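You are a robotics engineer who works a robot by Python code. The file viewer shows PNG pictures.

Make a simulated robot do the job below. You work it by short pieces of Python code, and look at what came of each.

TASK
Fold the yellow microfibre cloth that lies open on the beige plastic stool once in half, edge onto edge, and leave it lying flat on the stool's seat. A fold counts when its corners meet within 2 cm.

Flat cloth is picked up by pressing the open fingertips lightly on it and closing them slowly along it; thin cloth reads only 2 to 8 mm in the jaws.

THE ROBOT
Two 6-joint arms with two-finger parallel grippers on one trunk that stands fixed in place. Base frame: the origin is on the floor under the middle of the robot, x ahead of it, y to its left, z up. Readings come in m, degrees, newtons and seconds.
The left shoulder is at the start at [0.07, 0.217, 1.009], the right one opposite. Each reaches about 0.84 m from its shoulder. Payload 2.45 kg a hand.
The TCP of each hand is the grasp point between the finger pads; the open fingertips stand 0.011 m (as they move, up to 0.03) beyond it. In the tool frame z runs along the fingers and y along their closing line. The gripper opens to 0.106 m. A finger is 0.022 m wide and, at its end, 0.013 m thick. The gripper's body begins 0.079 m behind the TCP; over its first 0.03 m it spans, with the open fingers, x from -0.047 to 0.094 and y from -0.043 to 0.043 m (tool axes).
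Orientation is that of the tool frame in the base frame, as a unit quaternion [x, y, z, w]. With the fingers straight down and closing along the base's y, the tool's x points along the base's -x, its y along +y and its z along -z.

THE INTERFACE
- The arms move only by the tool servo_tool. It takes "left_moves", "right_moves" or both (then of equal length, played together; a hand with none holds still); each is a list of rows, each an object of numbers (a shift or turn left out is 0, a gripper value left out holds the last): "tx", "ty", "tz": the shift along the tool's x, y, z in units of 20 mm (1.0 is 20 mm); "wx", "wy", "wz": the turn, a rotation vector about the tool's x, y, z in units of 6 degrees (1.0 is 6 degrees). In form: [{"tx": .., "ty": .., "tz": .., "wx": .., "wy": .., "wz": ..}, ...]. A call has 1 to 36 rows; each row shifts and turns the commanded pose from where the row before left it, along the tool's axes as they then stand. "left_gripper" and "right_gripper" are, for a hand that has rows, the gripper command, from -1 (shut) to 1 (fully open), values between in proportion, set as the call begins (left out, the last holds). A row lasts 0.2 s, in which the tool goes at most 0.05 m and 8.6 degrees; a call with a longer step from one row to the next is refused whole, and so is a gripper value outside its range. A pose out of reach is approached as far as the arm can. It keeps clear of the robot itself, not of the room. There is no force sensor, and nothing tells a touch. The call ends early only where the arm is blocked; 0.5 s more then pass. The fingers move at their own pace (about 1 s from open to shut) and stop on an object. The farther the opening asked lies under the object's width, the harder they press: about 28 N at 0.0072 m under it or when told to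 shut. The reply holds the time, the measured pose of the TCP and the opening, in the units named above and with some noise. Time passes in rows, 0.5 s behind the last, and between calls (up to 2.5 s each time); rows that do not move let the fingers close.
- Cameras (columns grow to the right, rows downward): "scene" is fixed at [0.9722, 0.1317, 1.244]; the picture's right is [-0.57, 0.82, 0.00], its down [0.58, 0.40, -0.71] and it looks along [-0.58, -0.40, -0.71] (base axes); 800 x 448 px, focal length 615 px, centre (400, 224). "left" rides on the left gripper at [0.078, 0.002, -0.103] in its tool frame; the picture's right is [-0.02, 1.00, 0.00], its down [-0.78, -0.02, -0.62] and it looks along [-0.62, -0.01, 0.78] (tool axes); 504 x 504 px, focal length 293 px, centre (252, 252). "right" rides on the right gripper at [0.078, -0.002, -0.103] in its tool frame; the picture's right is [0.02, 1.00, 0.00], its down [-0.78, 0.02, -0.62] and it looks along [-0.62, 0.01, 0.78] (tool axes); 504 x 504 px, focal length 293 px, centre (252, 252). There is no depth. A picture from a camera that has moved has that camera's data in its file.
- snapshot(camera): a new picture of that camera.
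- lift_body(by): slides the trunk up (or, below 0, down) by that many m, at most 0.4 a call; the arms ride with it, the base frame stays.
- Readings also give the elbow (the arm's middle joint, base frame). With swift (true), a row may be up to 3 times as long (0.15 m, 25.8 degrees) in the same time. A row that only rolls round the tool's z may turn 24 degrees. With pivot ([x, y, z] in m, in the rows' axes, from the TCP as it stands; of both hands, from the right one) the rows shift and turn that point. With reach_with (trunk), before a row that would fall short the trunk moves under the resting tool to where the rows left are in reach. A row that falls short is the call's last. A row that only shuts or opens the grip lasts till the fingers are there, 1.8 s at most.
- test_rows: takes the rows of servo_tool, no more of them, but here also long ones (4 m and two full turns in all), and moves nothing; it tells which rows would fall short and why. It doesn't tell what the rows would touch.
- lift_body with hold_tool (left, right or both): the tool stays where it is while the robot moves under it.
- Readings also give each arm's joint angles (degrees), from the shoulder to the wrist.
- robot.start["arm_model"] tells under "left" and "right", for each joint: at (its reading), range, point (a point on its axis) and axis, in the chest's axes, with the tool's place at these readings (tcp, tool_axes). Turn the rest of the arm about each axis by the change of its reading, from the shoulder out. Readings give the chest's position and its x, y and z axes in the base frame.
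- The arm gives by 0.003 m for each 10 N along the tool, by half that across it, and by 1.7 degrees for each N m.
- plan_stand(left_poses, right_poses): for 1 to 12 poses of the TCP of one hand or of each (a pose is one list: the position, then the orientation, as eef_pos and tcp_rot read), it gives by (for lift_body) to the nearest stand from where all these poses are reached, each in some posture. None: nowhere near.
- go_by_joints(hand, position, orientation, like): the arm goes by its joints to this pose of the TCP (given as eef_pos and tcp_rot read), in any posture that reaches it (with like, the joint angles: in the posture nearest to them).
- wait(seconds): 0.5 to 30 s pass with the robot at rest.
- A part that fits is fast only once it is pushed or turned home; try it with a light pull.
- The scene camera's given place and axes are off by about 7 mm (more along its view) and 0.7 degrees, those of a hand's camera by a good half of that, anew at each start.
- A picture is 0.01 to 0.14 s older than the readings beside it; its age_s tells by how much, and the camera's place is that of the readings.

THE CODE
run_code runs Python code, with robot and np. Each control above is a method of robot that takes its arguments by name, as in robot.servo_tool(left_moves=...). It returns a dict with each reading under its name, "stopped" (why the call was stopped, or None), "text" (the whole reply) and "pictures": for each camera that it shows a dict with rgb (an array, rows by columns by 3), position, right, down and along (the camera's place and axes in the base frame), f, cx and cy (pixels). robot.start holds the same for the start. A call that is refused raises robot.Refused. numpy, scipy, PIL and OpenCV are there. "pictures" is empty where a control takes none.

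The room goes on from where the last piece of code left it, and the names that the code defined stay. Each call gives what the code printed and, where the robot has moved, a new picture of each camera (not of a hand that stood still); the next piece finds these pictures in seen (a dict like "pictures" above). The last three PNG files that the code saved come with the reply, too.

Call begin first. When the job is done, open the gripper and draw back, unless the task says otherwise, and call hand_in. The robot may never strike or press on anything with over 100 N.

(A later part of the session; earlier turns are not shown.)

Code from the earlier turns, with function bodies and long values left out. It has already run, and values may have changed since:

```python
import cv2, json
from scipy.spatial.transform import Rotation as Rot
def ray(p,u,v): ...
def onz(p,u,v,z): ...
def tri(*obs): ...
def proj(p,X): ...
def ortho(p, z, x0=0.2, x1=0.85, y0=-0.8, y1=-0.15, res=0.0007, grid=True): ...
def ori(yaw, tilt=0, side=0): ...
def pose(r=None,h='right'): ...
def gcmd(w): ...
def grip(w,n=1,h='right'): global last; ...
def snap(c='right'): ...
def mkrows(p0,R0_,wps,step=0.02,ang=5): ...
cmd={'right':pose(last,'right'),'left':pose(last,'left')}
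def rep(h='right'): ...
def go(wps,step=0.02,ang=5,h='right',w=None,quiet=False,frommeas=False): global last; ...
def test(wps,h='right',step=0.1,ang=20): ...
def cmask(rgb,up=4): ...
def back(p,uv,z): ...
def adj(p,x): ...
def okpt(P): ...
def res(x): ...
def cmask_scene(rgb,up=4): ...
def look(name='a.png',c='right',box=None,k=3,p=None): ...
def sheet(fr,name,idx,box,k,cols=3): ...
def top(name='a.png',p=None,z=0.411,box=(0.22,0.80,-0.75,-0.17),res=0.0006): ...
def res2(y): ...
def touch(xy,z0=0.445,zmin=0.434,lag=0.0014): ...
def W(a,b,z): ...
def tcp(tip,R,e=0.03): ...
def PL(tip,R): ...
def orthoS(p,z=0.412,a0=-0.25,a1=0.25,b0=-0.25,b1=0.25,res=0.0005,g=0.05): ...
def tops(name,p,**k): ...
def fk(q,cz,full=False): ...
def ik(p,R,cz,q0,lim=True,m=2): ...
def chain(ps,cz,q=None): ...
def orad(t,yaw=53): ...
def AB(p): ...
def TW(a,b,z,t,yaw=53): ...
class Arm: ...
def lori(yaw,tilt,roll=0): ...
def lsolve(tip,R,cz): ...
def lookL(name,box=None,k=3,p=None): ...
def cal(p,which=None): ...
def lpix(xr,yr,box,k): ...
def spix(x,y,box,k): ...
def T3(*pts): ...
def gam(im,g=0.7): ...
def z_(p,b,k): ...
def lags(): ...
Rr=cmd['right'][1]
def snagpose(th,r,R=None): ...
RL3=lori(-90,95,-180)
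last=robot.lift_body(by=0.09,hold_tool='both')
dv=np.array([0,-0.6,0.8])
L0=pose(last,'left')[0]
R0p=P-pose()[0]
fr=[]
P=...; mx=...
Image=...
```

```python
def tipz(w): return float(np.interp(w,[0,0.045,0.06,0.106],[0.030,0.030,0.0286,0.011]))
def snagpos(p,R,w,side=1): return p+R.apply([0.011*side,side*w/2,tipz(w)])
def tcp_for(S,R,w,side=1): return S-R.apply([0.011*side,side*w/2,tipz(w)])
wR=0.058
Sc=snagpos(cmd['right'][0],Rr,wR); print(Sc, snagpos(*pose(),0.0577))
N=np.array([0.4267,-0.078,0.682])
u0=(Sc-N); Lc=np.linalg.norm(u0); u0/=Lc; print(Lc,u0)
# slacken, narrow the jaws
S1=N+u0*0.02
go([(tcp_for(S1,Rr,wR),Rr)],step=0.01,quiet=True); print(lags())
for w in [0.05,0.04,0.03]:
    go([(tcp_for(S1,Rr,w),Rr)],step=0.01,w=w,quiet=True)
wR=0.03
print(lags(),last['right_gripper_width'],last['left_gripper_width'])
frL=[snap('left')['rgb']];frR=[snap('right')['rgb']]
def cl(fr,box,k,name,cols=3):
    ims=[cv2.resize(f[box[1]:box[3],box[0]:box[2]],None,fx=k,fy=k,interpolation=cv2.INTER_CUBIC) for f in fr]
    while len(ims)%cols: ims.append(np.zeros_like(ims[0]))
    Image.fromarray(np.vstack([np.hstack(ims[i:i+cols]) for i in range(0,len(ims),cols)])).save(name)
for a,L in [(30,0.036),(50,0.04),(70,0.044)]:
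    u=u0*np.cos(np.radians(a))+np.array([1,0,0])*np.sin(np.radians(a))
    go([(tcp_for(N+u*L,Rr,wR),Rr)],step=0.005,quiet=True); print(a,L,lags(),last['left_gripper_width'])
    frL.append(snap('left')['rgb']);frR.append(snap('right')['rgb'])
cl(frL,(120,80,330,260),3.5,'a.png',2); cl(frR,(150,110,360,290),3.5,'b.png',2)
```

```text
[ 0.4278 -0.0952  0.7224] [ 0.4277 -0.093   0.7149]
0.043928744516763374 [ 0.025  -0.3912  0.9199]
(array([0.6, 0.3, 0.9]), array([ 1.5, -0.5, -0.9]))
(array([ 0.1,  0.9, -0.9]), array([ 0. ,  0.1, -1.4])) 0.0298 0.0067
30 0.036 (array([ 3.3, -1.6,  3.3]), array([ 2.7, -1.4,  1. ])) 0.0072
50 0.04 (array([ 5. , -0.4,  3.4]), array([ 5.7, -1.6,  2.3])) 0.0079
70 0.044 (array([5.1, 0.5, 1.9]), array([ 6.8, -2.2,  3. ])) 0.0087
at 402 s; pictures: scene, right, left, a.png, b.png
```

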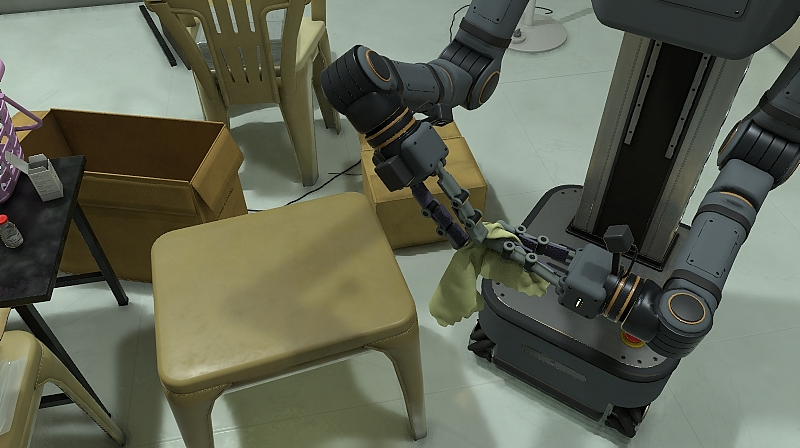

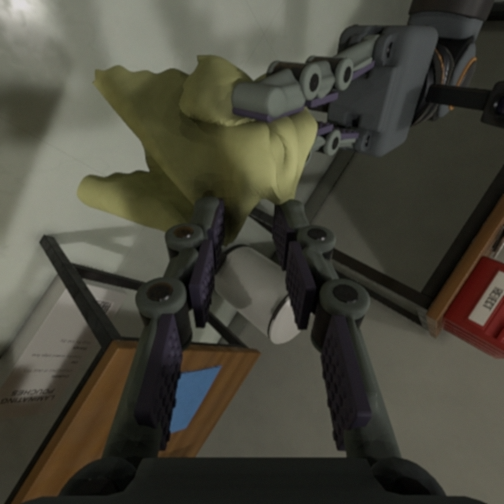

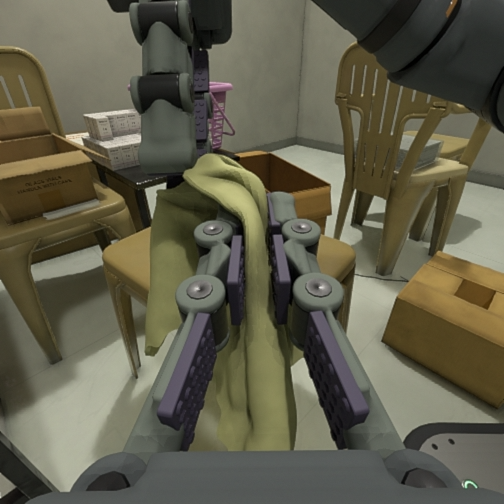

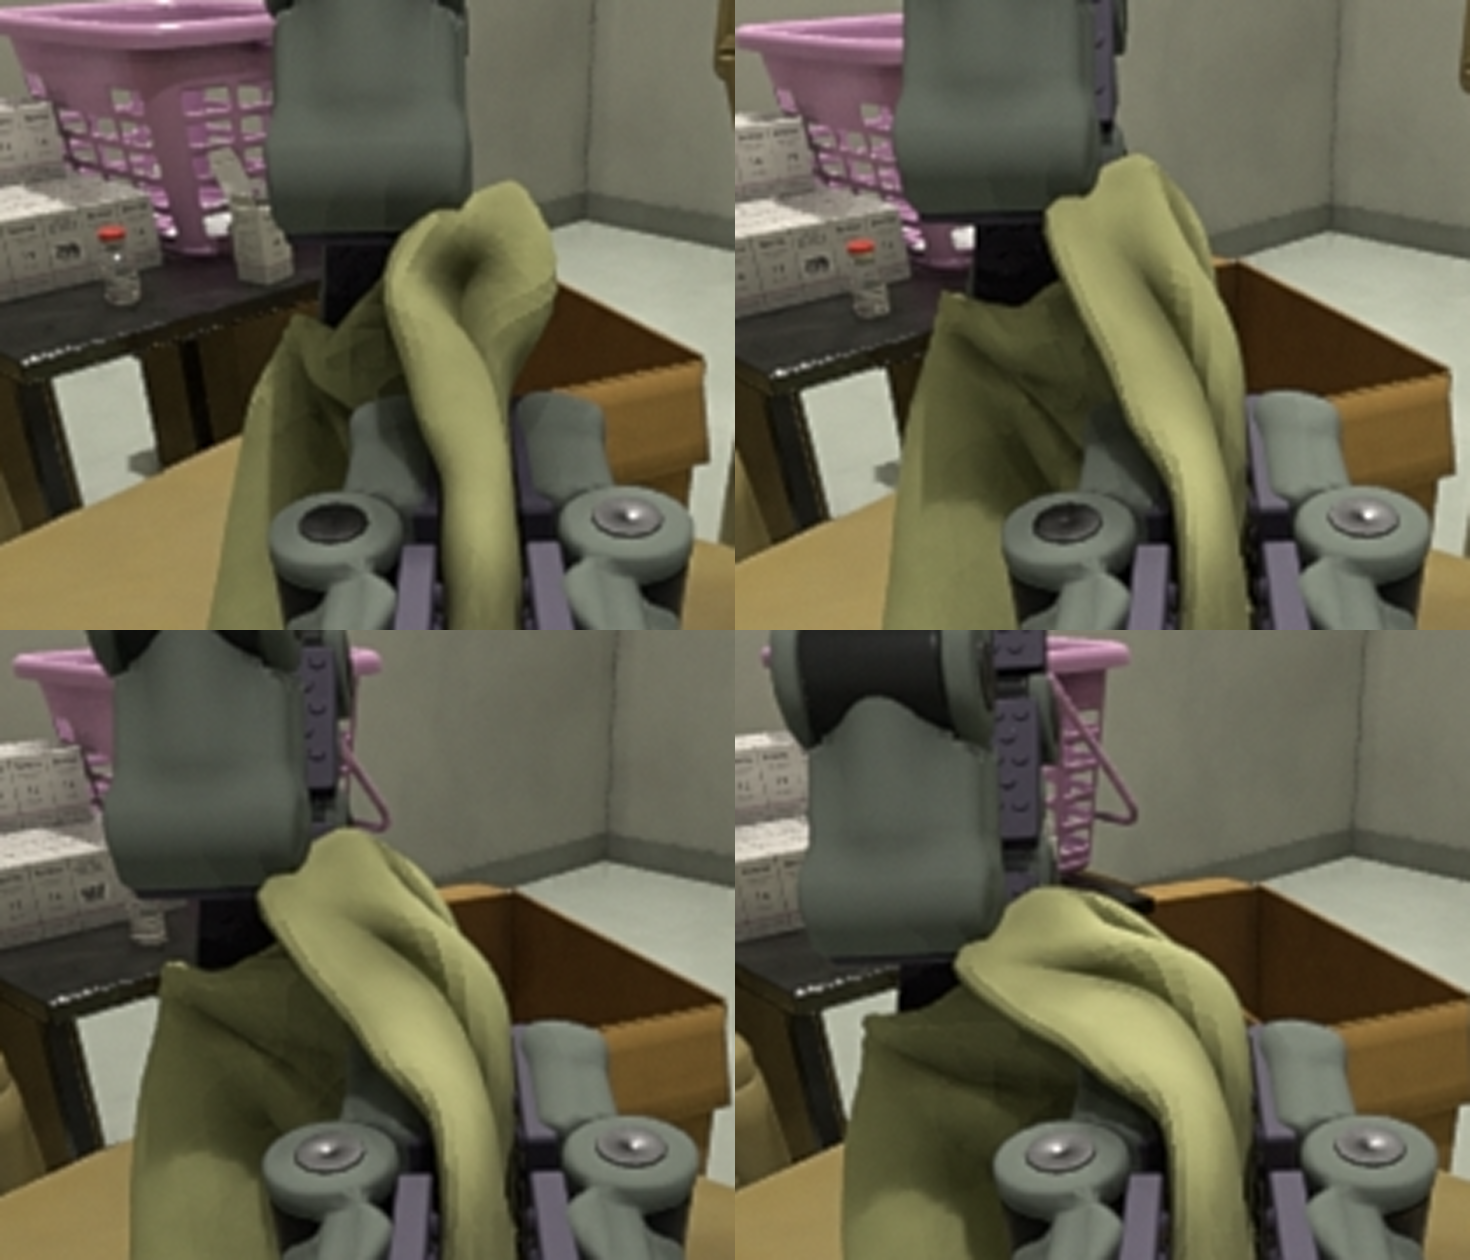

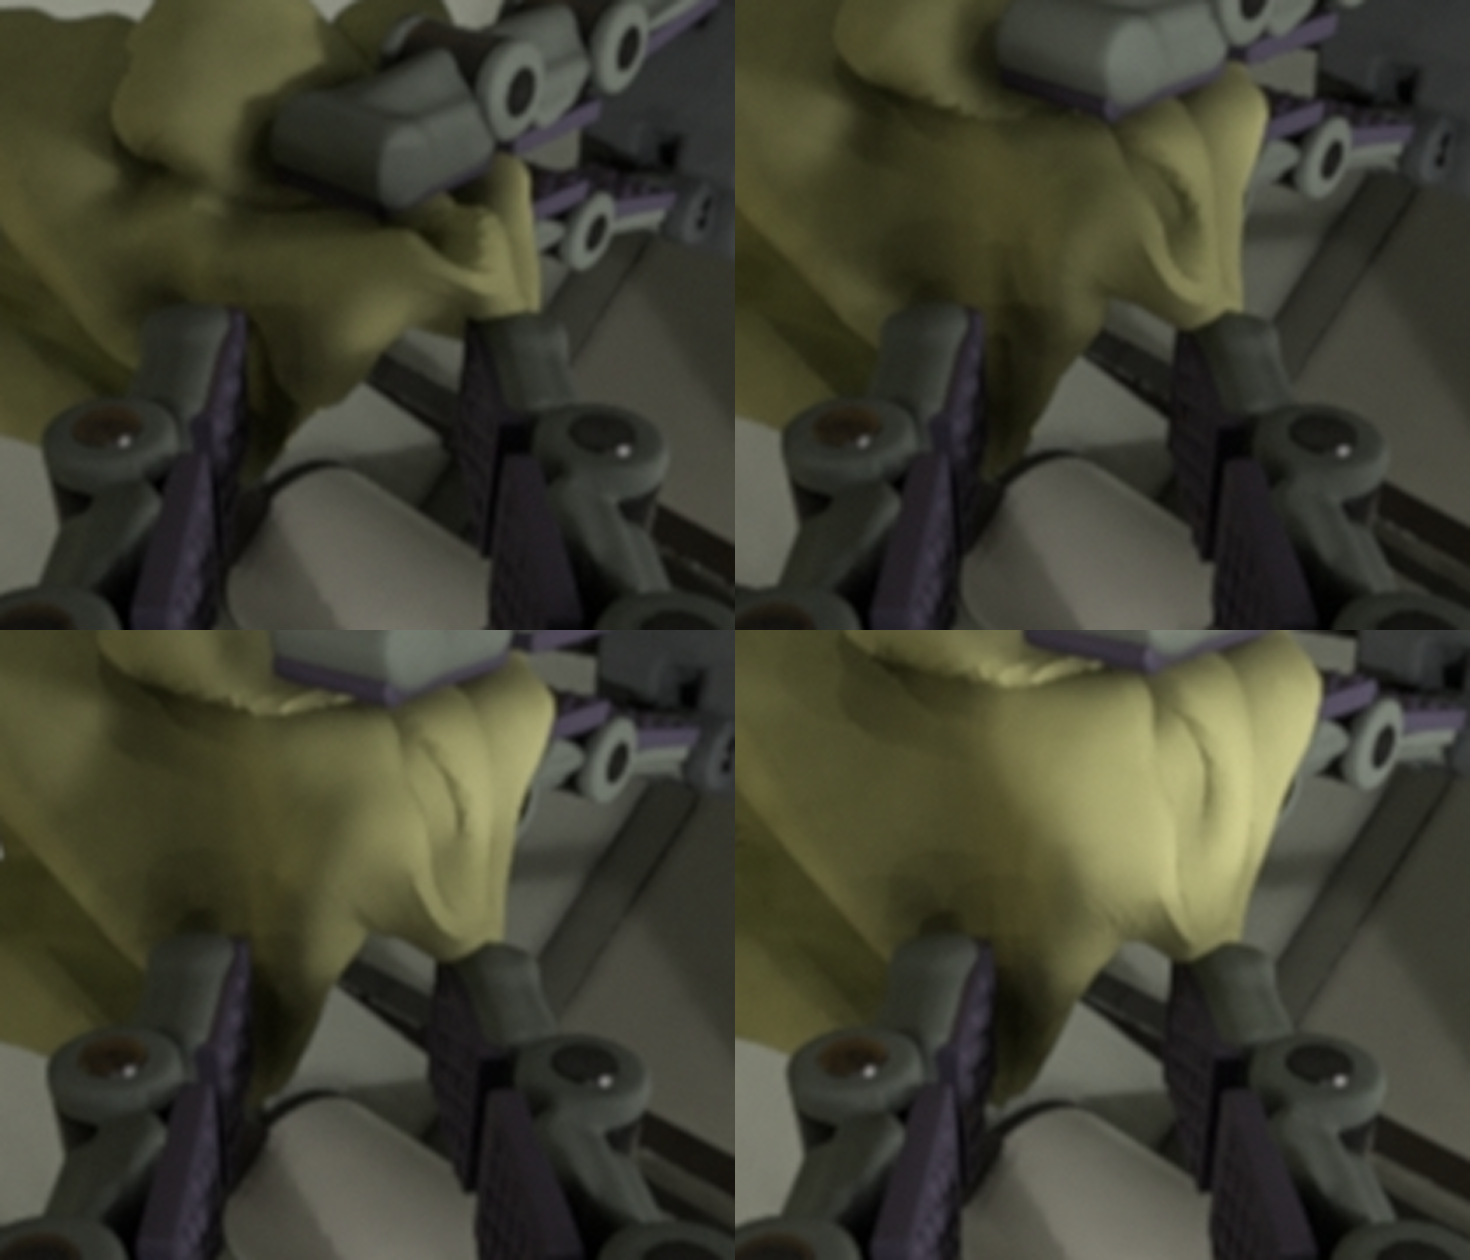

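```python
def lagR(): return (cmd['right'][0]-pose()[0])*1000
def udir(a,u0=u0): return u0*np.cos(np.radians(a))+np.array([1,0,0])*np.sin(np.radians(a))
u=udir(20)
go([(tcp_for(N+udir(45)*0.04,Rr,wR),Rr),(tcp_for(N+u*0.04,Rr,wR),Rr)],step=0.006,quiet=True); print(lags())
frL=[];prev=0
for L in np.arange(0.044,0.075,0.004):
    go([(tcp_for(N+u*L,Rr,wR),Rr)],step=0.005,quiet=True); l=np.linalg.norm(lagR()); print(round(L,3),l.round(1),lags(),last['left_gripper_width'],last['right_gripper_width'],last['stopped'])
    frL.append(snap('left')['rgb'])
    if l<prev-2.5 or l>11 or last['stopped']: break
    prev=l
cl(frL,(150,50,330,230),2.6,'a.png',3)
```

```text
(array([ 2.1, -0.8,  5. ]), array([ 2.6, -2.2,  4.1]))
0.044 7.9 (array([ 3.1, -1.4,  7.1]), array([ 3.6, -3.7,  6. ])) 0.0066 0.0289 None
0.048 9.8 (array([ 2.2, -1.8,  9.4]), array([ 2.6, -3.7,  5.3])) 0.0066 0.0289 None
0.052 9.5 (array([ 3.1, -2.2,  8.7]), array([ 5.1, -5. ,  9.1])) 0.0072 0.0289 None
0.056 10.9 (array([ 3.9, -3.1,  9.7]), array([ 5.5, -4.6,  9.3])) 0.0072 0.0285 None
0.06 10.7 (array([ 4.3, -2.7,  9.4]), array([ 6.5, -5.9, 10.9])) 0.0072 0.0285 None
0.064 13.3 (array([ 5.2, -3.6, 11.7]), array([ 6.5, -6. , 11.2])) 0.0072 0.0285 None
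at 409 s; pictures: scene, right, left, a.png
```

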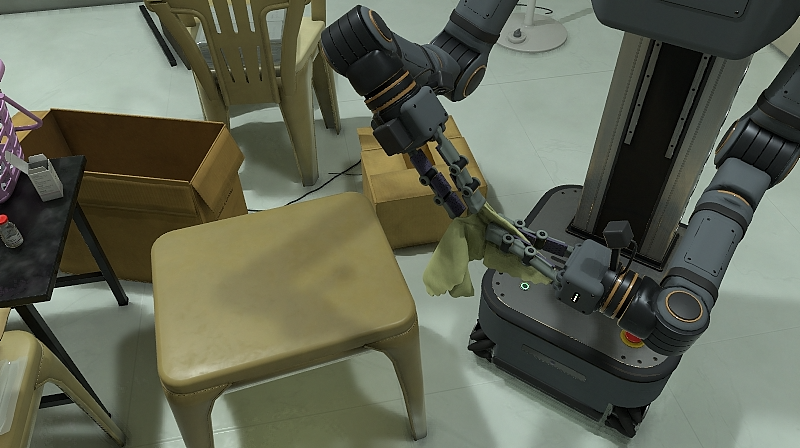

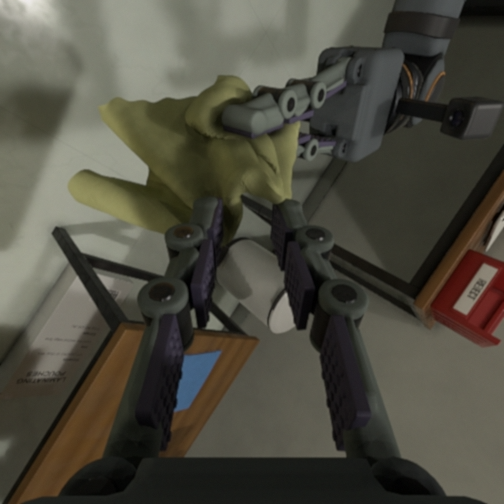

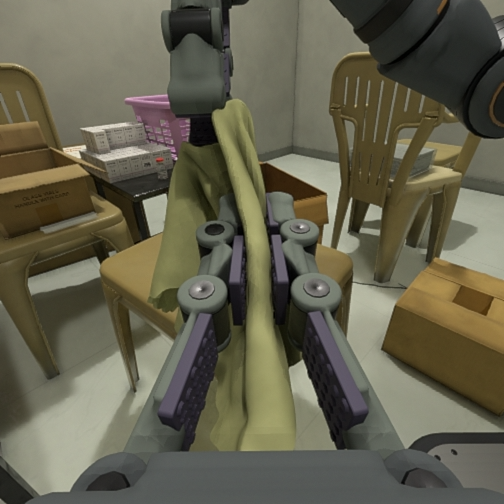

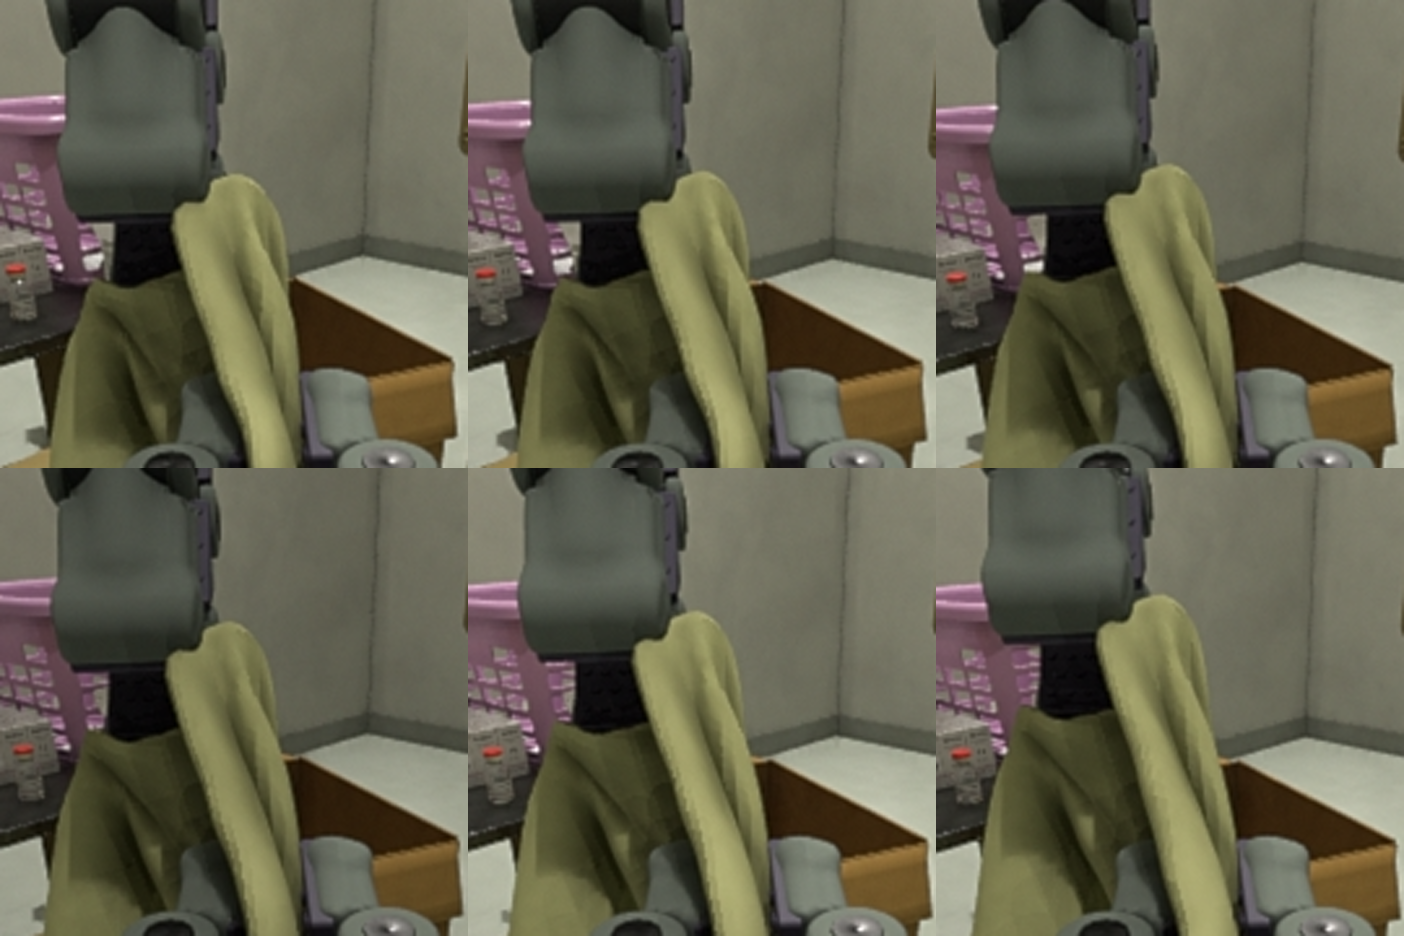

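```python
go([(tcp_for(N+u*0.035,Rr,wR),Rr)],step=0.01,quiet=True); print(lags())
u=udir(-40)
go([(tcp_for(N+udir(-10)*0.035,Rr,wR),Rr),(tcp_for(N+u*0.035,Rr,wR),Rr)],step=0.01,quiet=True); print(lags())
frL=[snap('left')['rgb']];prev=0
for L in np.arange(0.041,0.075,0.005):
    go([(tcp_for(N+u*L,Rr,wR),Rr)],step=0.005,quiet=True); l=np.linalg.norm(lagR()); print(round(L,3),l.round(1),lags(),last['left_gripper_width'],last['right_gripper_width'],last['stopped'])
    frL.append(snap('left')['rgb'])
    if l<prev-2.5 or l>10.5 or last['stopped']: break
    prev=l
cl(frL,(220,60,400,240),2.6,'a.png',3)
```

```text
(array([-0.4, -0.1,  1.6]), array([ 1.2, -1.3,  0.3]))
(array([-0.2, -0.2,  0.7]), array([0.1, 0.2, 0.1]))
0.041 2.3 (array([-2. ,  0.8,  1. ]), array([-0.5, -1.5,  0.7])) 0.0072 0.0292 None
0.046 4.6 (array([-2.2, -0.9,  4. ]), array([-3.2, -2.6,  2.8])) 0.0077 0.0292 None
0.051 7.3 (array([-5.5, -0.5,  4.7]), array([-2.9, -3.8,  3.8])) 0.0077 0.0288 None
0.056 7.4 (array([-4.7, -0.7,  5.6]), array([-2.9, -4.3,  5.3])) 0.0079 0.0285 None
0.061 8.2 (array([-5.5, -0. ,  6. ]), array([-3.6, -5.1,  7. ])) 0.0079 0.0285 None
0.066 9.9 (array([-6.3, -0.6,  7.7]), array([-3.5, -4. ,  6.5])) 0.0079 0.0285 None
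0.071 8.8 (array([-6.1, -0.6,  6.3]), array([-3.5, -4.1,  6.6])) 0.0079 0.0285 None
at 418 s; pictures: scene, right, left, a.png
```

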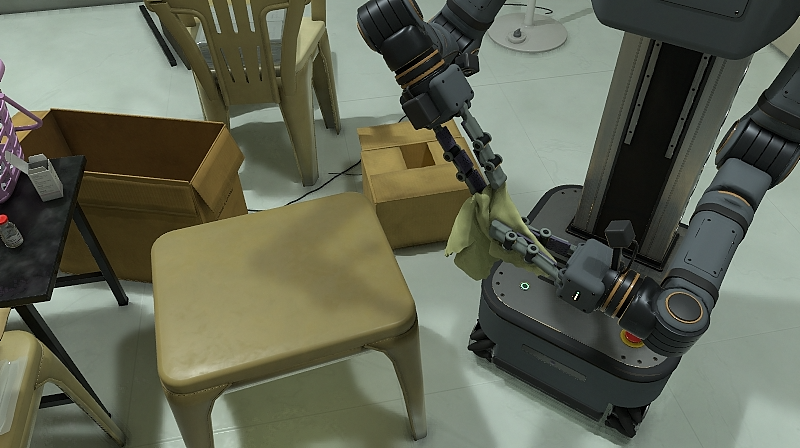

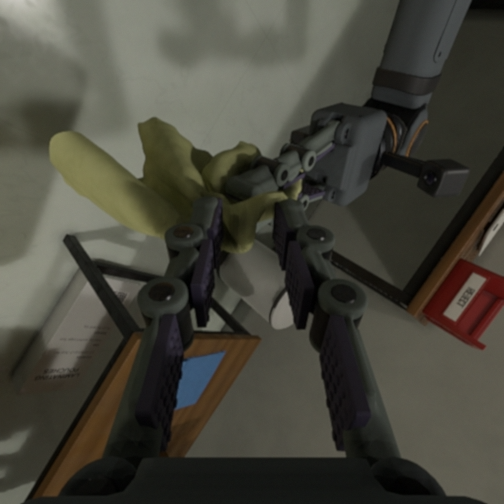

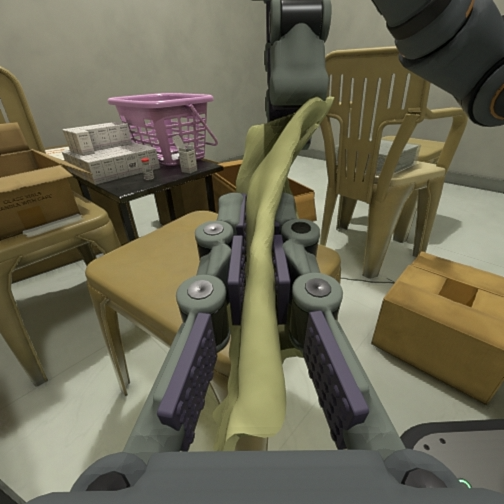

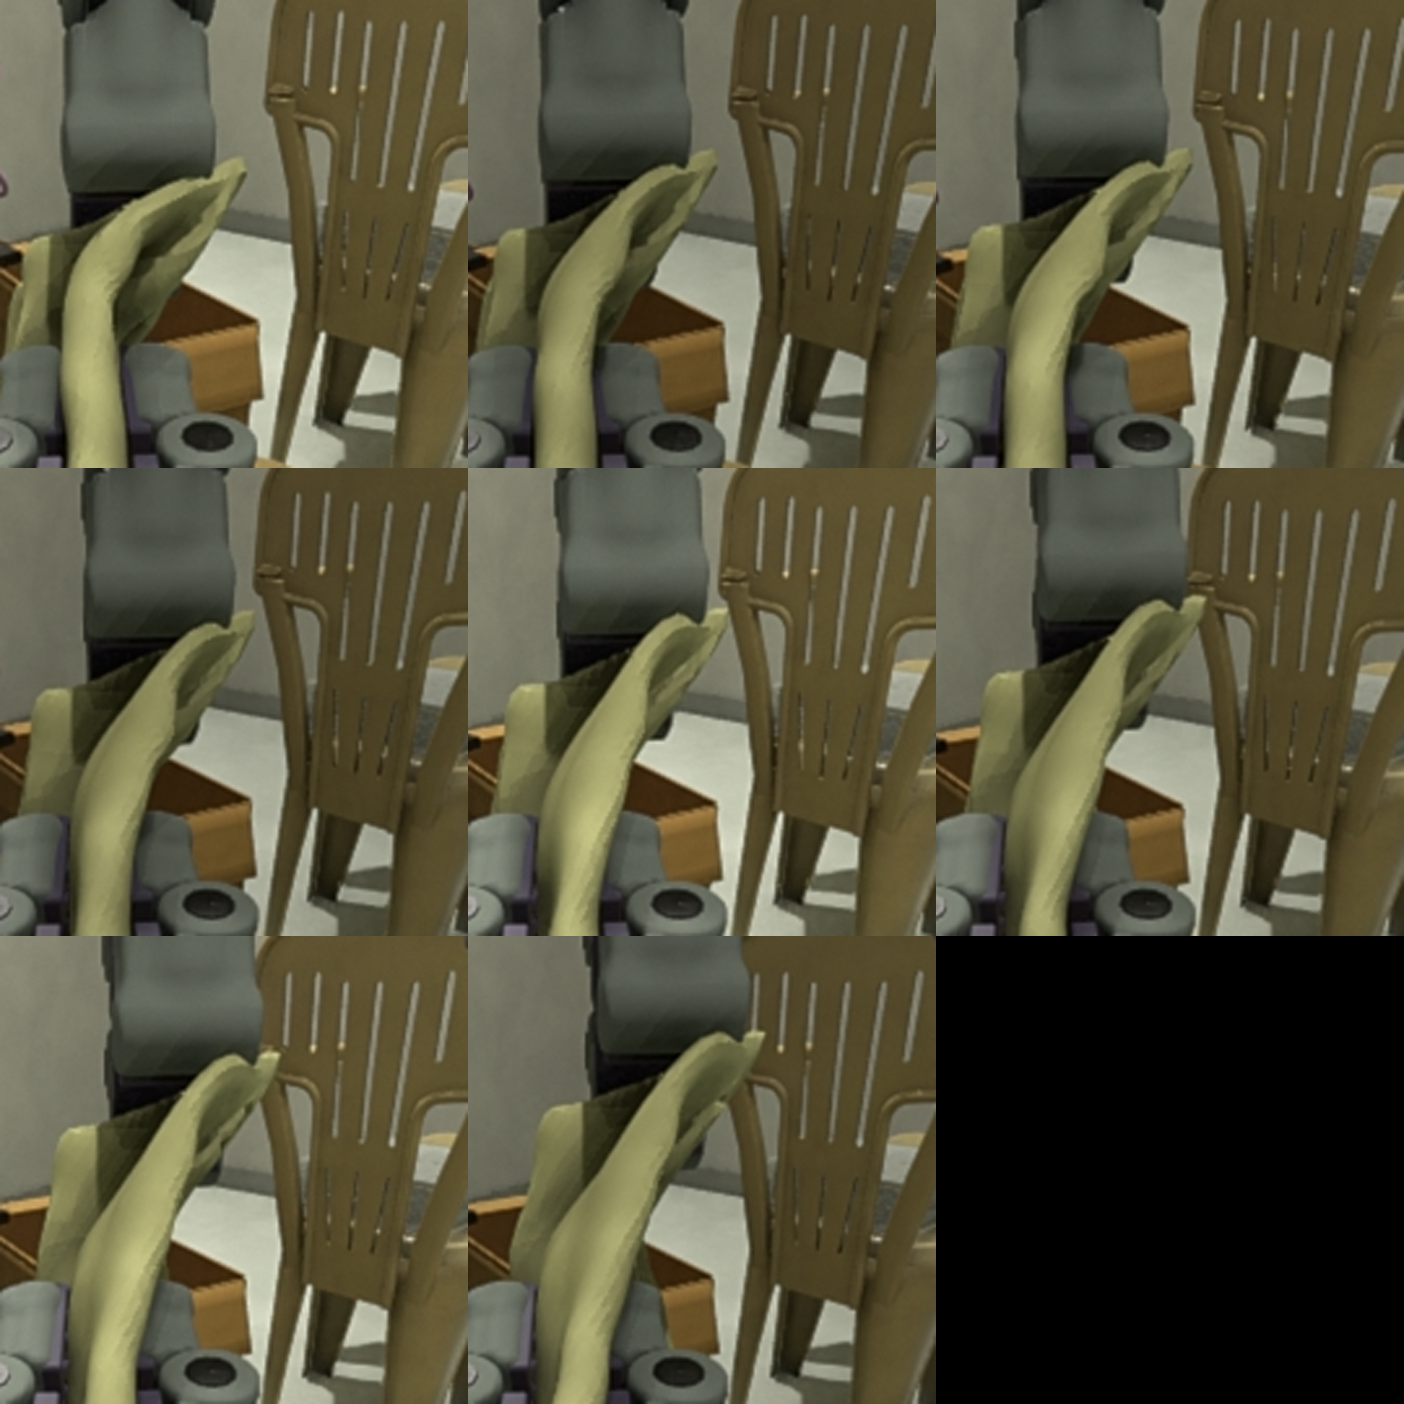

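```python
go([(tcp_for(N+u*0.045,Rr,wR),Rr)],step=0.01,quiet=True); print(lags())
go([(tcp_for(N+u0*0.045,Rr,wR),Rr)],step=0.01,quiet=True); print(lags())
print(cmd['left'][0],pose(last,'left')[0])
grip(0.05,5,'left')
pl=cmd['left'][0].copy()
go([(pl+np.array([0,0.05,0.0]),None)],step=0.015,h='left')
wR=0.045
grip(wR,3)
look('a.png','left',(140,60,370,330),4); look('b.png','right',(130,90,370,300),4)
print(last['text'])
```

```text
(array([-1.4,  1.4,  0.5]), array([ 0.8, -1.5,  0.3]))
(array([-0.8,  0.1,  0.4]), array([0.9, 0.3, 0.6]))
[ 0.4268 -0.059   0.667 ] [ 0.4258 -0.0568  0.6693]
left pos [ 0.4267 -0.0074  0.6668] err [-0.1     1.6179 -0.2365] rot err [-0.2  0.4 -0.2] w 0.0495 J [0.9, -1.1, 0.0, 85.7, 94.1, -90.3, 86.9] elb [0.1018, 0.2123, 0.6967] chest 0.9945 stop None
clock: 425.6
left_eef_pos: [0.4266, -0.0072, 0.6666]
left_tcp_rot: [0.478, -0.476, 0.52, 0.524]
left_gripper_width: 0.0495
left_joint angles: [1.0, -1.1, 0.0, 85.6, 94.1, -90.3, 86.8]
left_elbow: [0.1022, 0.2106, 0.6954]
right_eef_pos: [0.4413, -0.1274, 0.7351]
right_tcp_rot: [0.001, 0.933, 0.36, -0.001]
right_gripper_width: 0.0446
right_joint angles: [13.7, 17.1, 0.0, 114.6, 66.5, -111.3, 32.2]
right_elbow: [0.1664, -0.3046, 0.7241]
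right joints allow a turn about the tool's z of: [140.0, -200.0]
trunk travel left (down, up): [-0.468, 0.472]
chest position: [0.0033, -0.0006, 0.9945]
chest axes: [[1.0, 0.0, -0.0023], [0.0, 1.0, 0.0004], [0.0023, -0.0004, 1.0]]
at 426 s; pictures: scene, right, left, a.png, b.png
```

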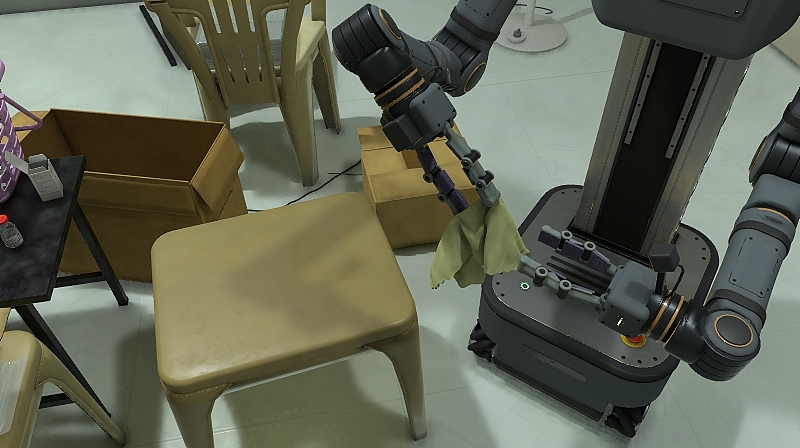

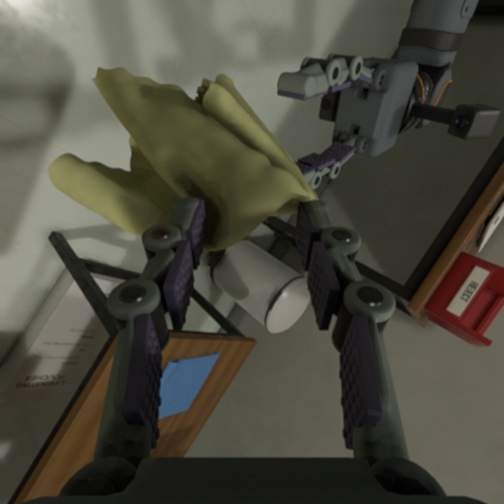

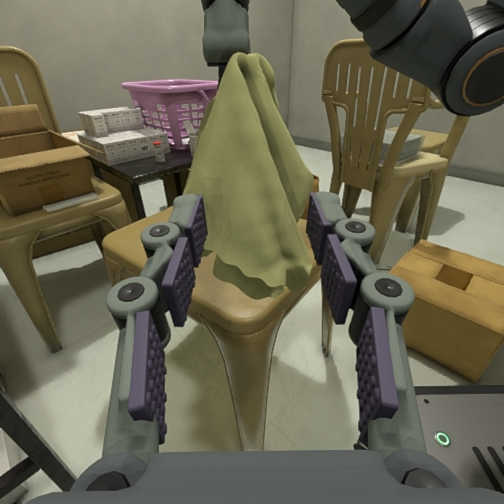

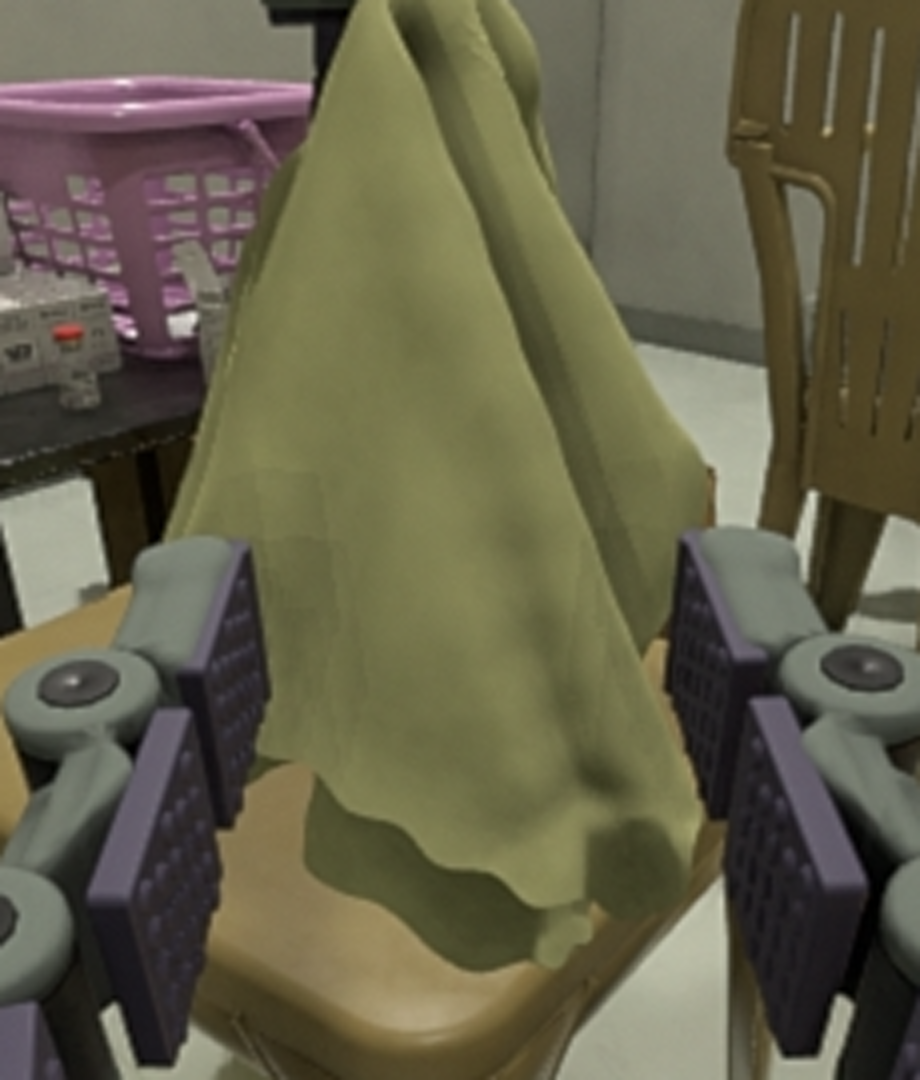

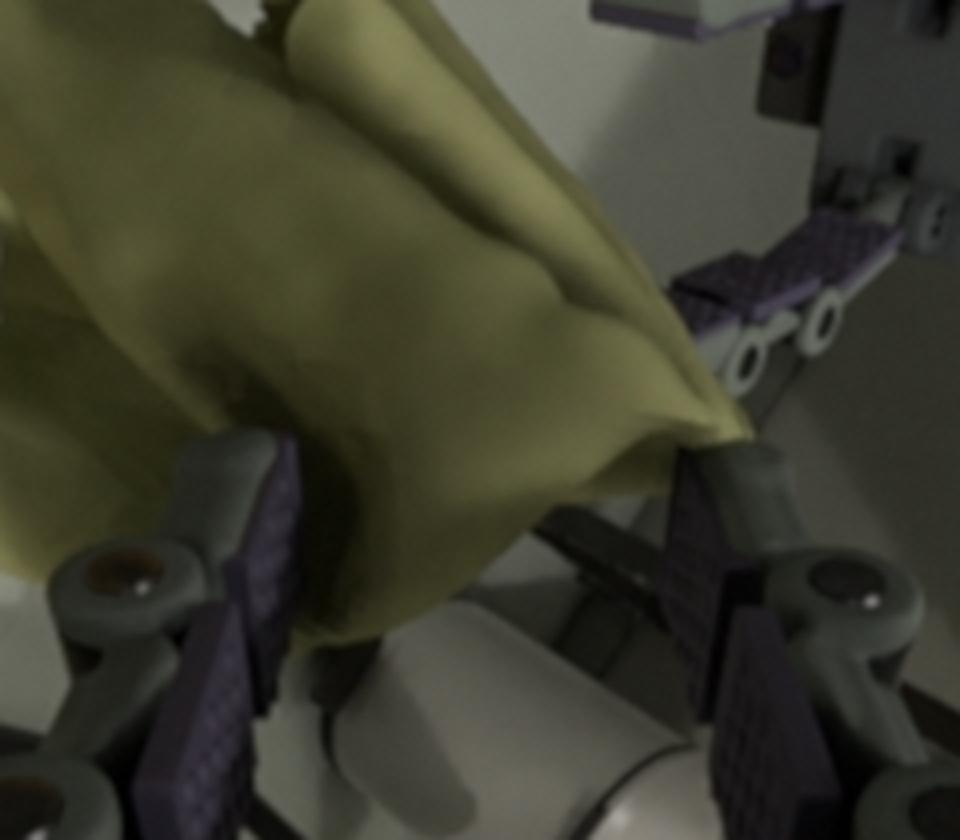

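```python
grip(0.09,4,'left')
def Rroll(a,side=42): return ori(0,0,side)*Rot.from_euler('z',a,degrees=True)
pl=cmd['left'][0]
S=np.array([0.427,-0.085,0.70])
frL=[];frR=[];pcs=[]
for a in [0,45,90,125]:
    R=Rroll(a)
    go([(tcp_for(S,R,wR),R)],step=0.015,ang=6,quiet=False)
    p=snap('left');pcs.append(p);frL.append(p['rgb']);frR.append(snap('right')['rgb'])
cl(frL,(170,90,340,230),4.3,'a.png',2); cl(frR,(150,120,360,290),3.5,'b.png',2)
```

```text
right pos [ 0.4377 -0.1241  0.7072] err [-0.3    -2.3053 -0.0389] rot err [ 0.2  0.1 -0.1] w 0.0446 J [10.5, 15.3, 0.0, 113.2, 63.1, -109.3, 27.9] elb [0.1519, -0.293, 0.7163] chest 0.9945 stop None
right pos [ 0.4183 -0.1234  0.7063] err [-0.5683 -0.7224 -0.1439] rot err [ 0.4 -0.1  0.1] w 0.0446 J [6.8, 17.4, 0.0, 117.5, 65.0, -107.9, 74.3] elb [0.1326, -0.305, 0.7187] chest 0.9945 stop None
right pos [ 0.4048 -0.1145  0.7133] err [ 0.3    -1.2515 -1.6339] rot err [-0.1 -0.   0.1] w 0.0446 J [5.5, 15.9, 0.0, 121.4, 64.0, -109.6, 121.4] elb [0.1269, -0.2968, 0.7119] chest 0.9945 stop None
right pos [ 0.4038 -0.1047  0.7232] err [ 1.5403 -2.5205 -1.7005] rot err [ 0.4 -0.   0.1] w 0.0446 J [6.3, 13.0, 0.0, 122.6, 62.3, -111.7, 157.7] elb [0.1293, -0.2817, 0.7098] chest 0.9945 stop None
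at 438 s; pictures: scene, right, left, a.png, b.png
```

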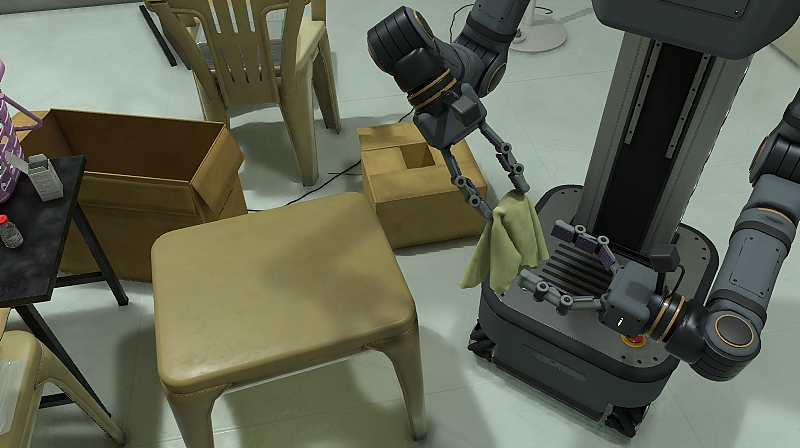

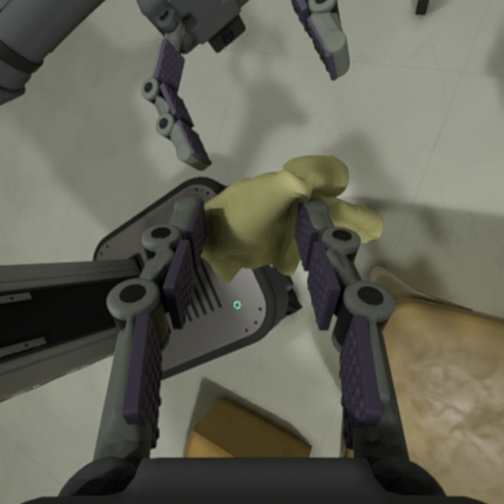

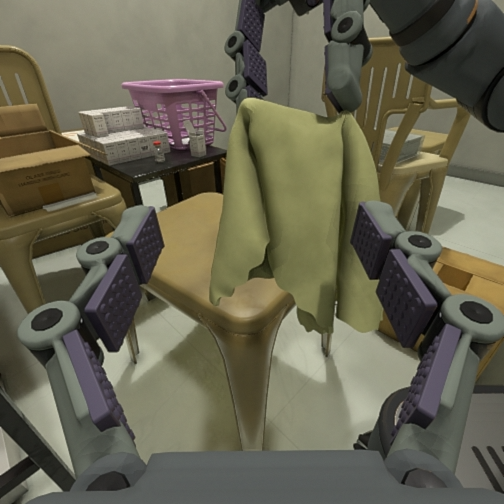

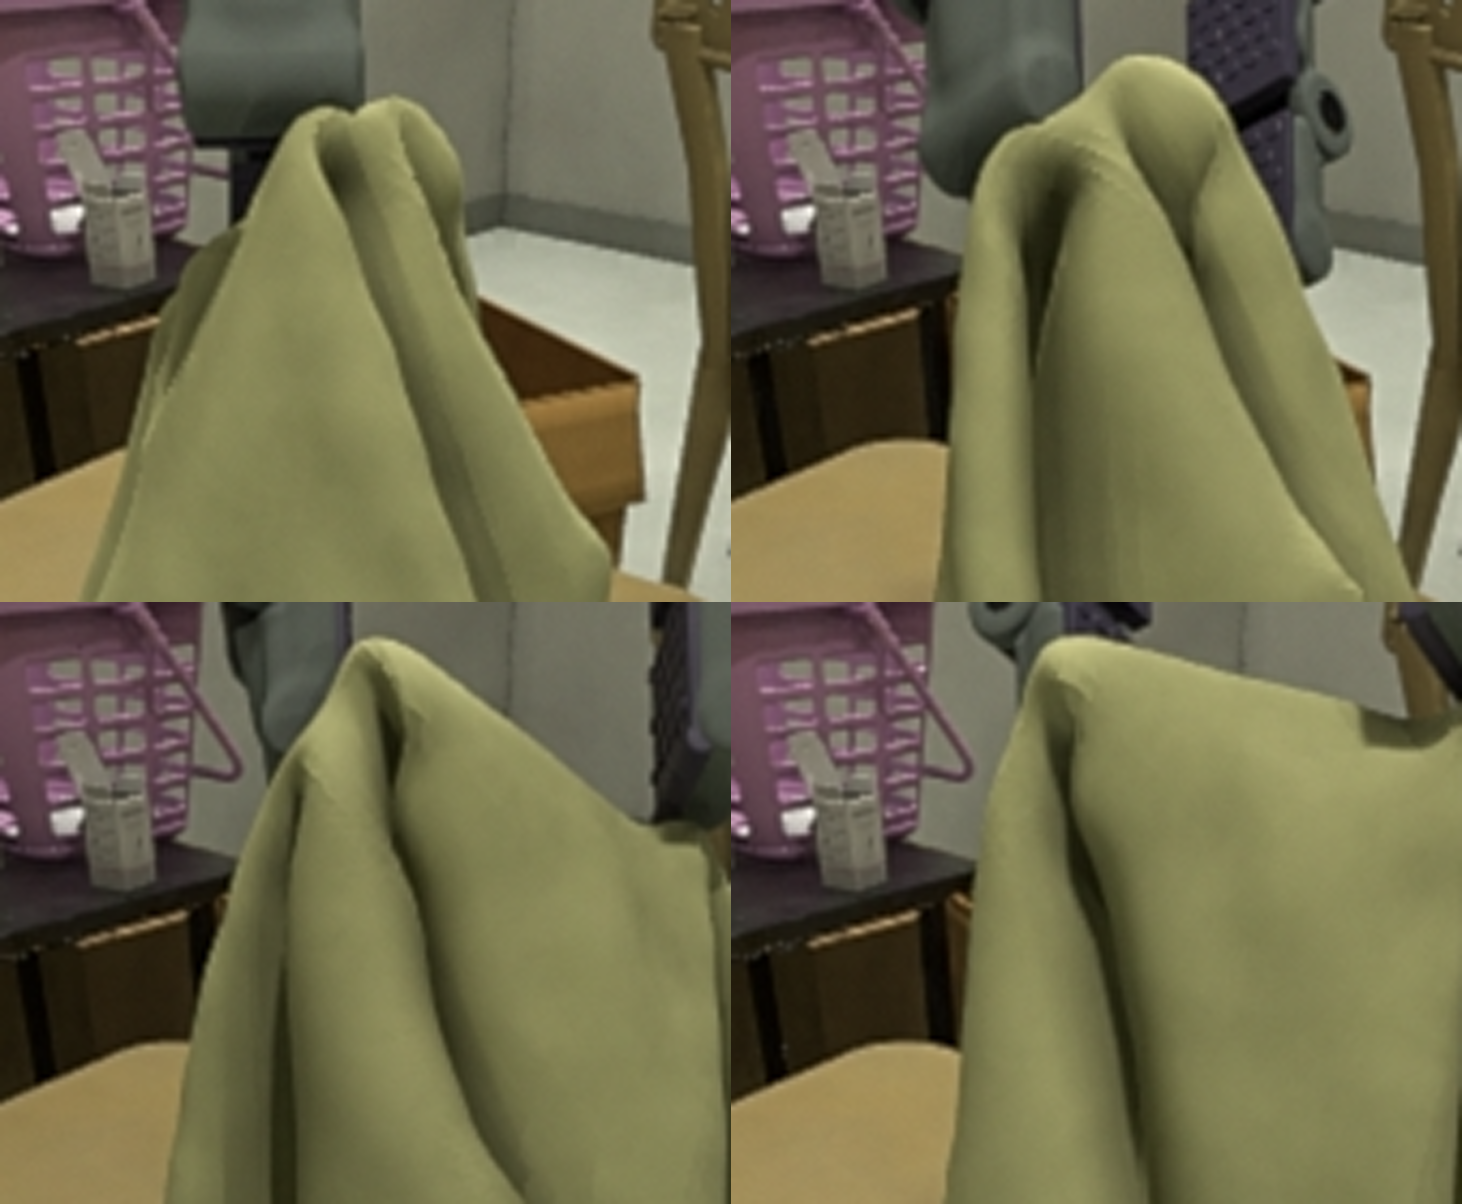

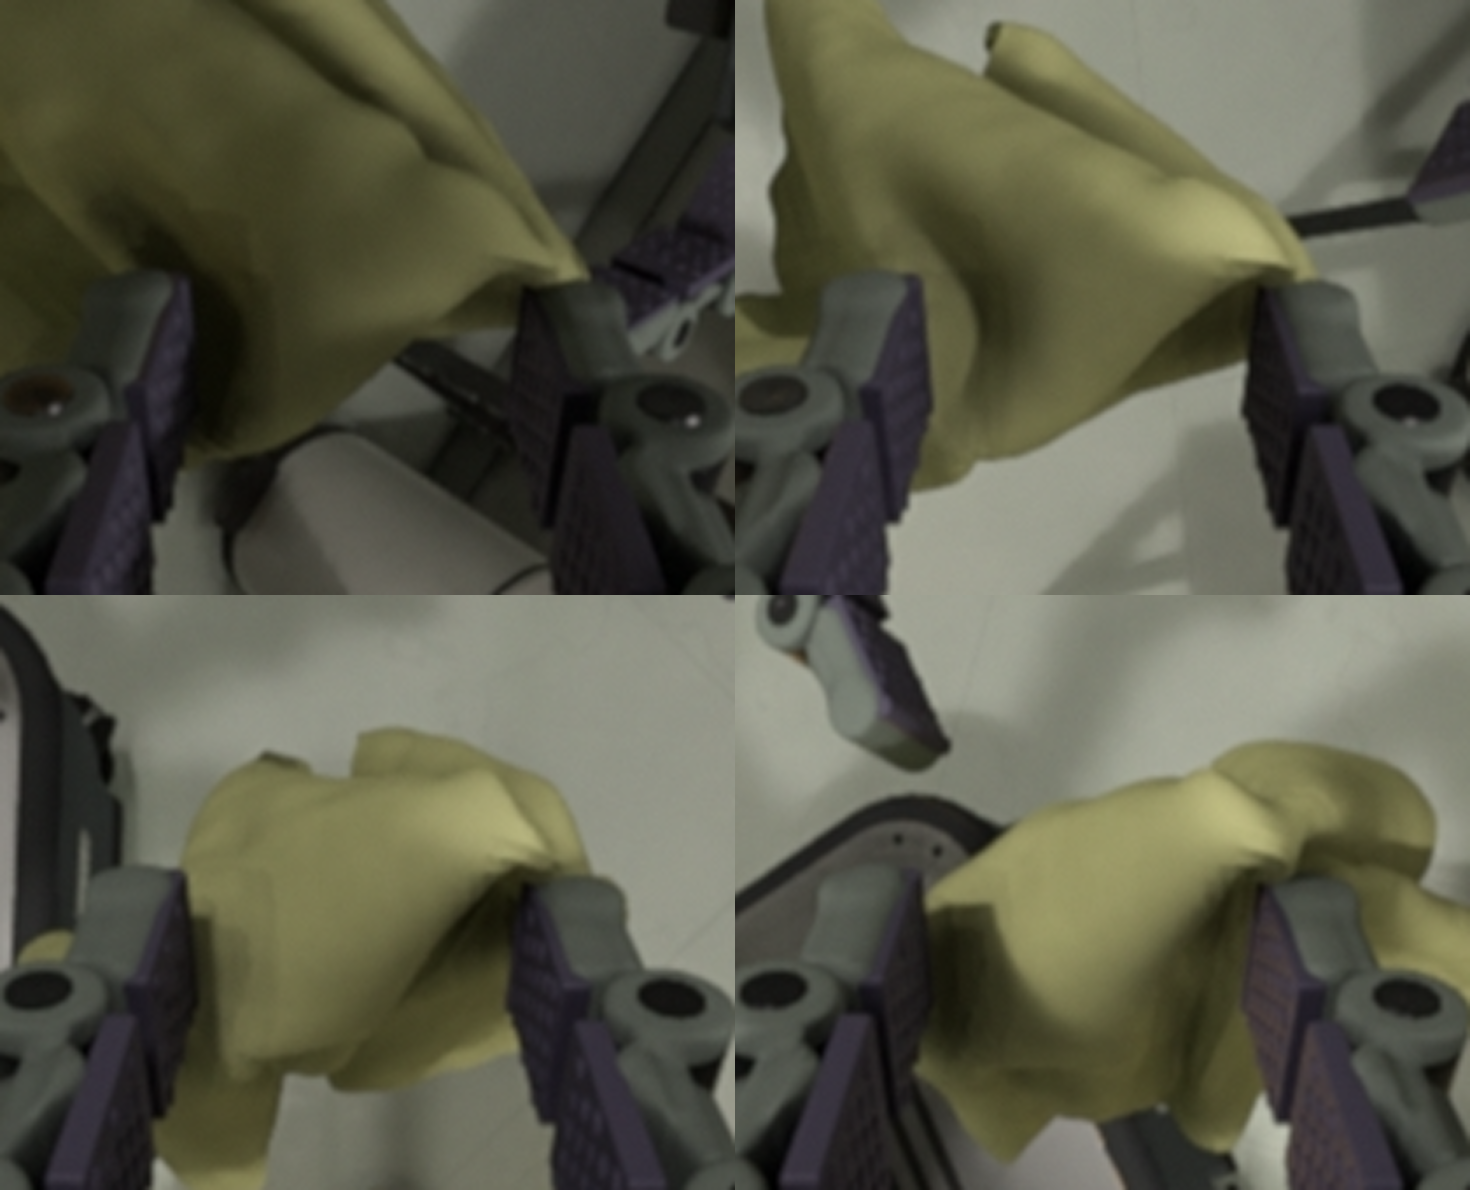

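```python
R=Rroll(95); wR=0.05
S=np.array([0.4267,-0.10,0.70])
go([(tcp_for(S,R,wR),R)],step=0.015,ang=6,w=wR)
go([(np.array([0.4267,-0.02,0.69]),RL3)],step=0.015,h='left',w=0.04)
go([(np.array([0.4267,-0.05,0.69]),RL3)],step=0.01,h='left')
look('a.png','left',(140,110,370,300),5); look('b.png','right',(150,90,390,290),5)
```

```text
right pos [ 0.4013 -0.1259  0.716 ] err [ 0.4636  0.3859 -0.0731] rot err [0.4 0.2 0.2] w 0.0496 J [4.6, 21.6, 0.0, 121.6, 69.2, -106.4, 127.4] elb [0.1199, -0.3245, 0.7226] chest 0.9945 stop None
left pos [ 0.426  -0.0177  0.6904] err [-0.7  2.3  0.4] rot err [ 0.2  0.2 -0.1] w 0.04 J [0.4, -3.2, 0.0, 90.7, 91.7, -90.0, 91.1] elb [0.1009, 0.1986, 0.6981] chest 0.9945 stop None
left pos [ 0.426  -0.0491  0.6915] err [-0.7  0.9  1.5] rot err [0.  0.2 0. ] w 0.04 J [0.5, -8.5, 0.0, 90.0, 86.4, -90.1, 90.6] elb [0.1041, 0.1729, 0.701] chest 0.9945 stop None
at 444 s; pictures: scene, right, left, a.png, b.png
```

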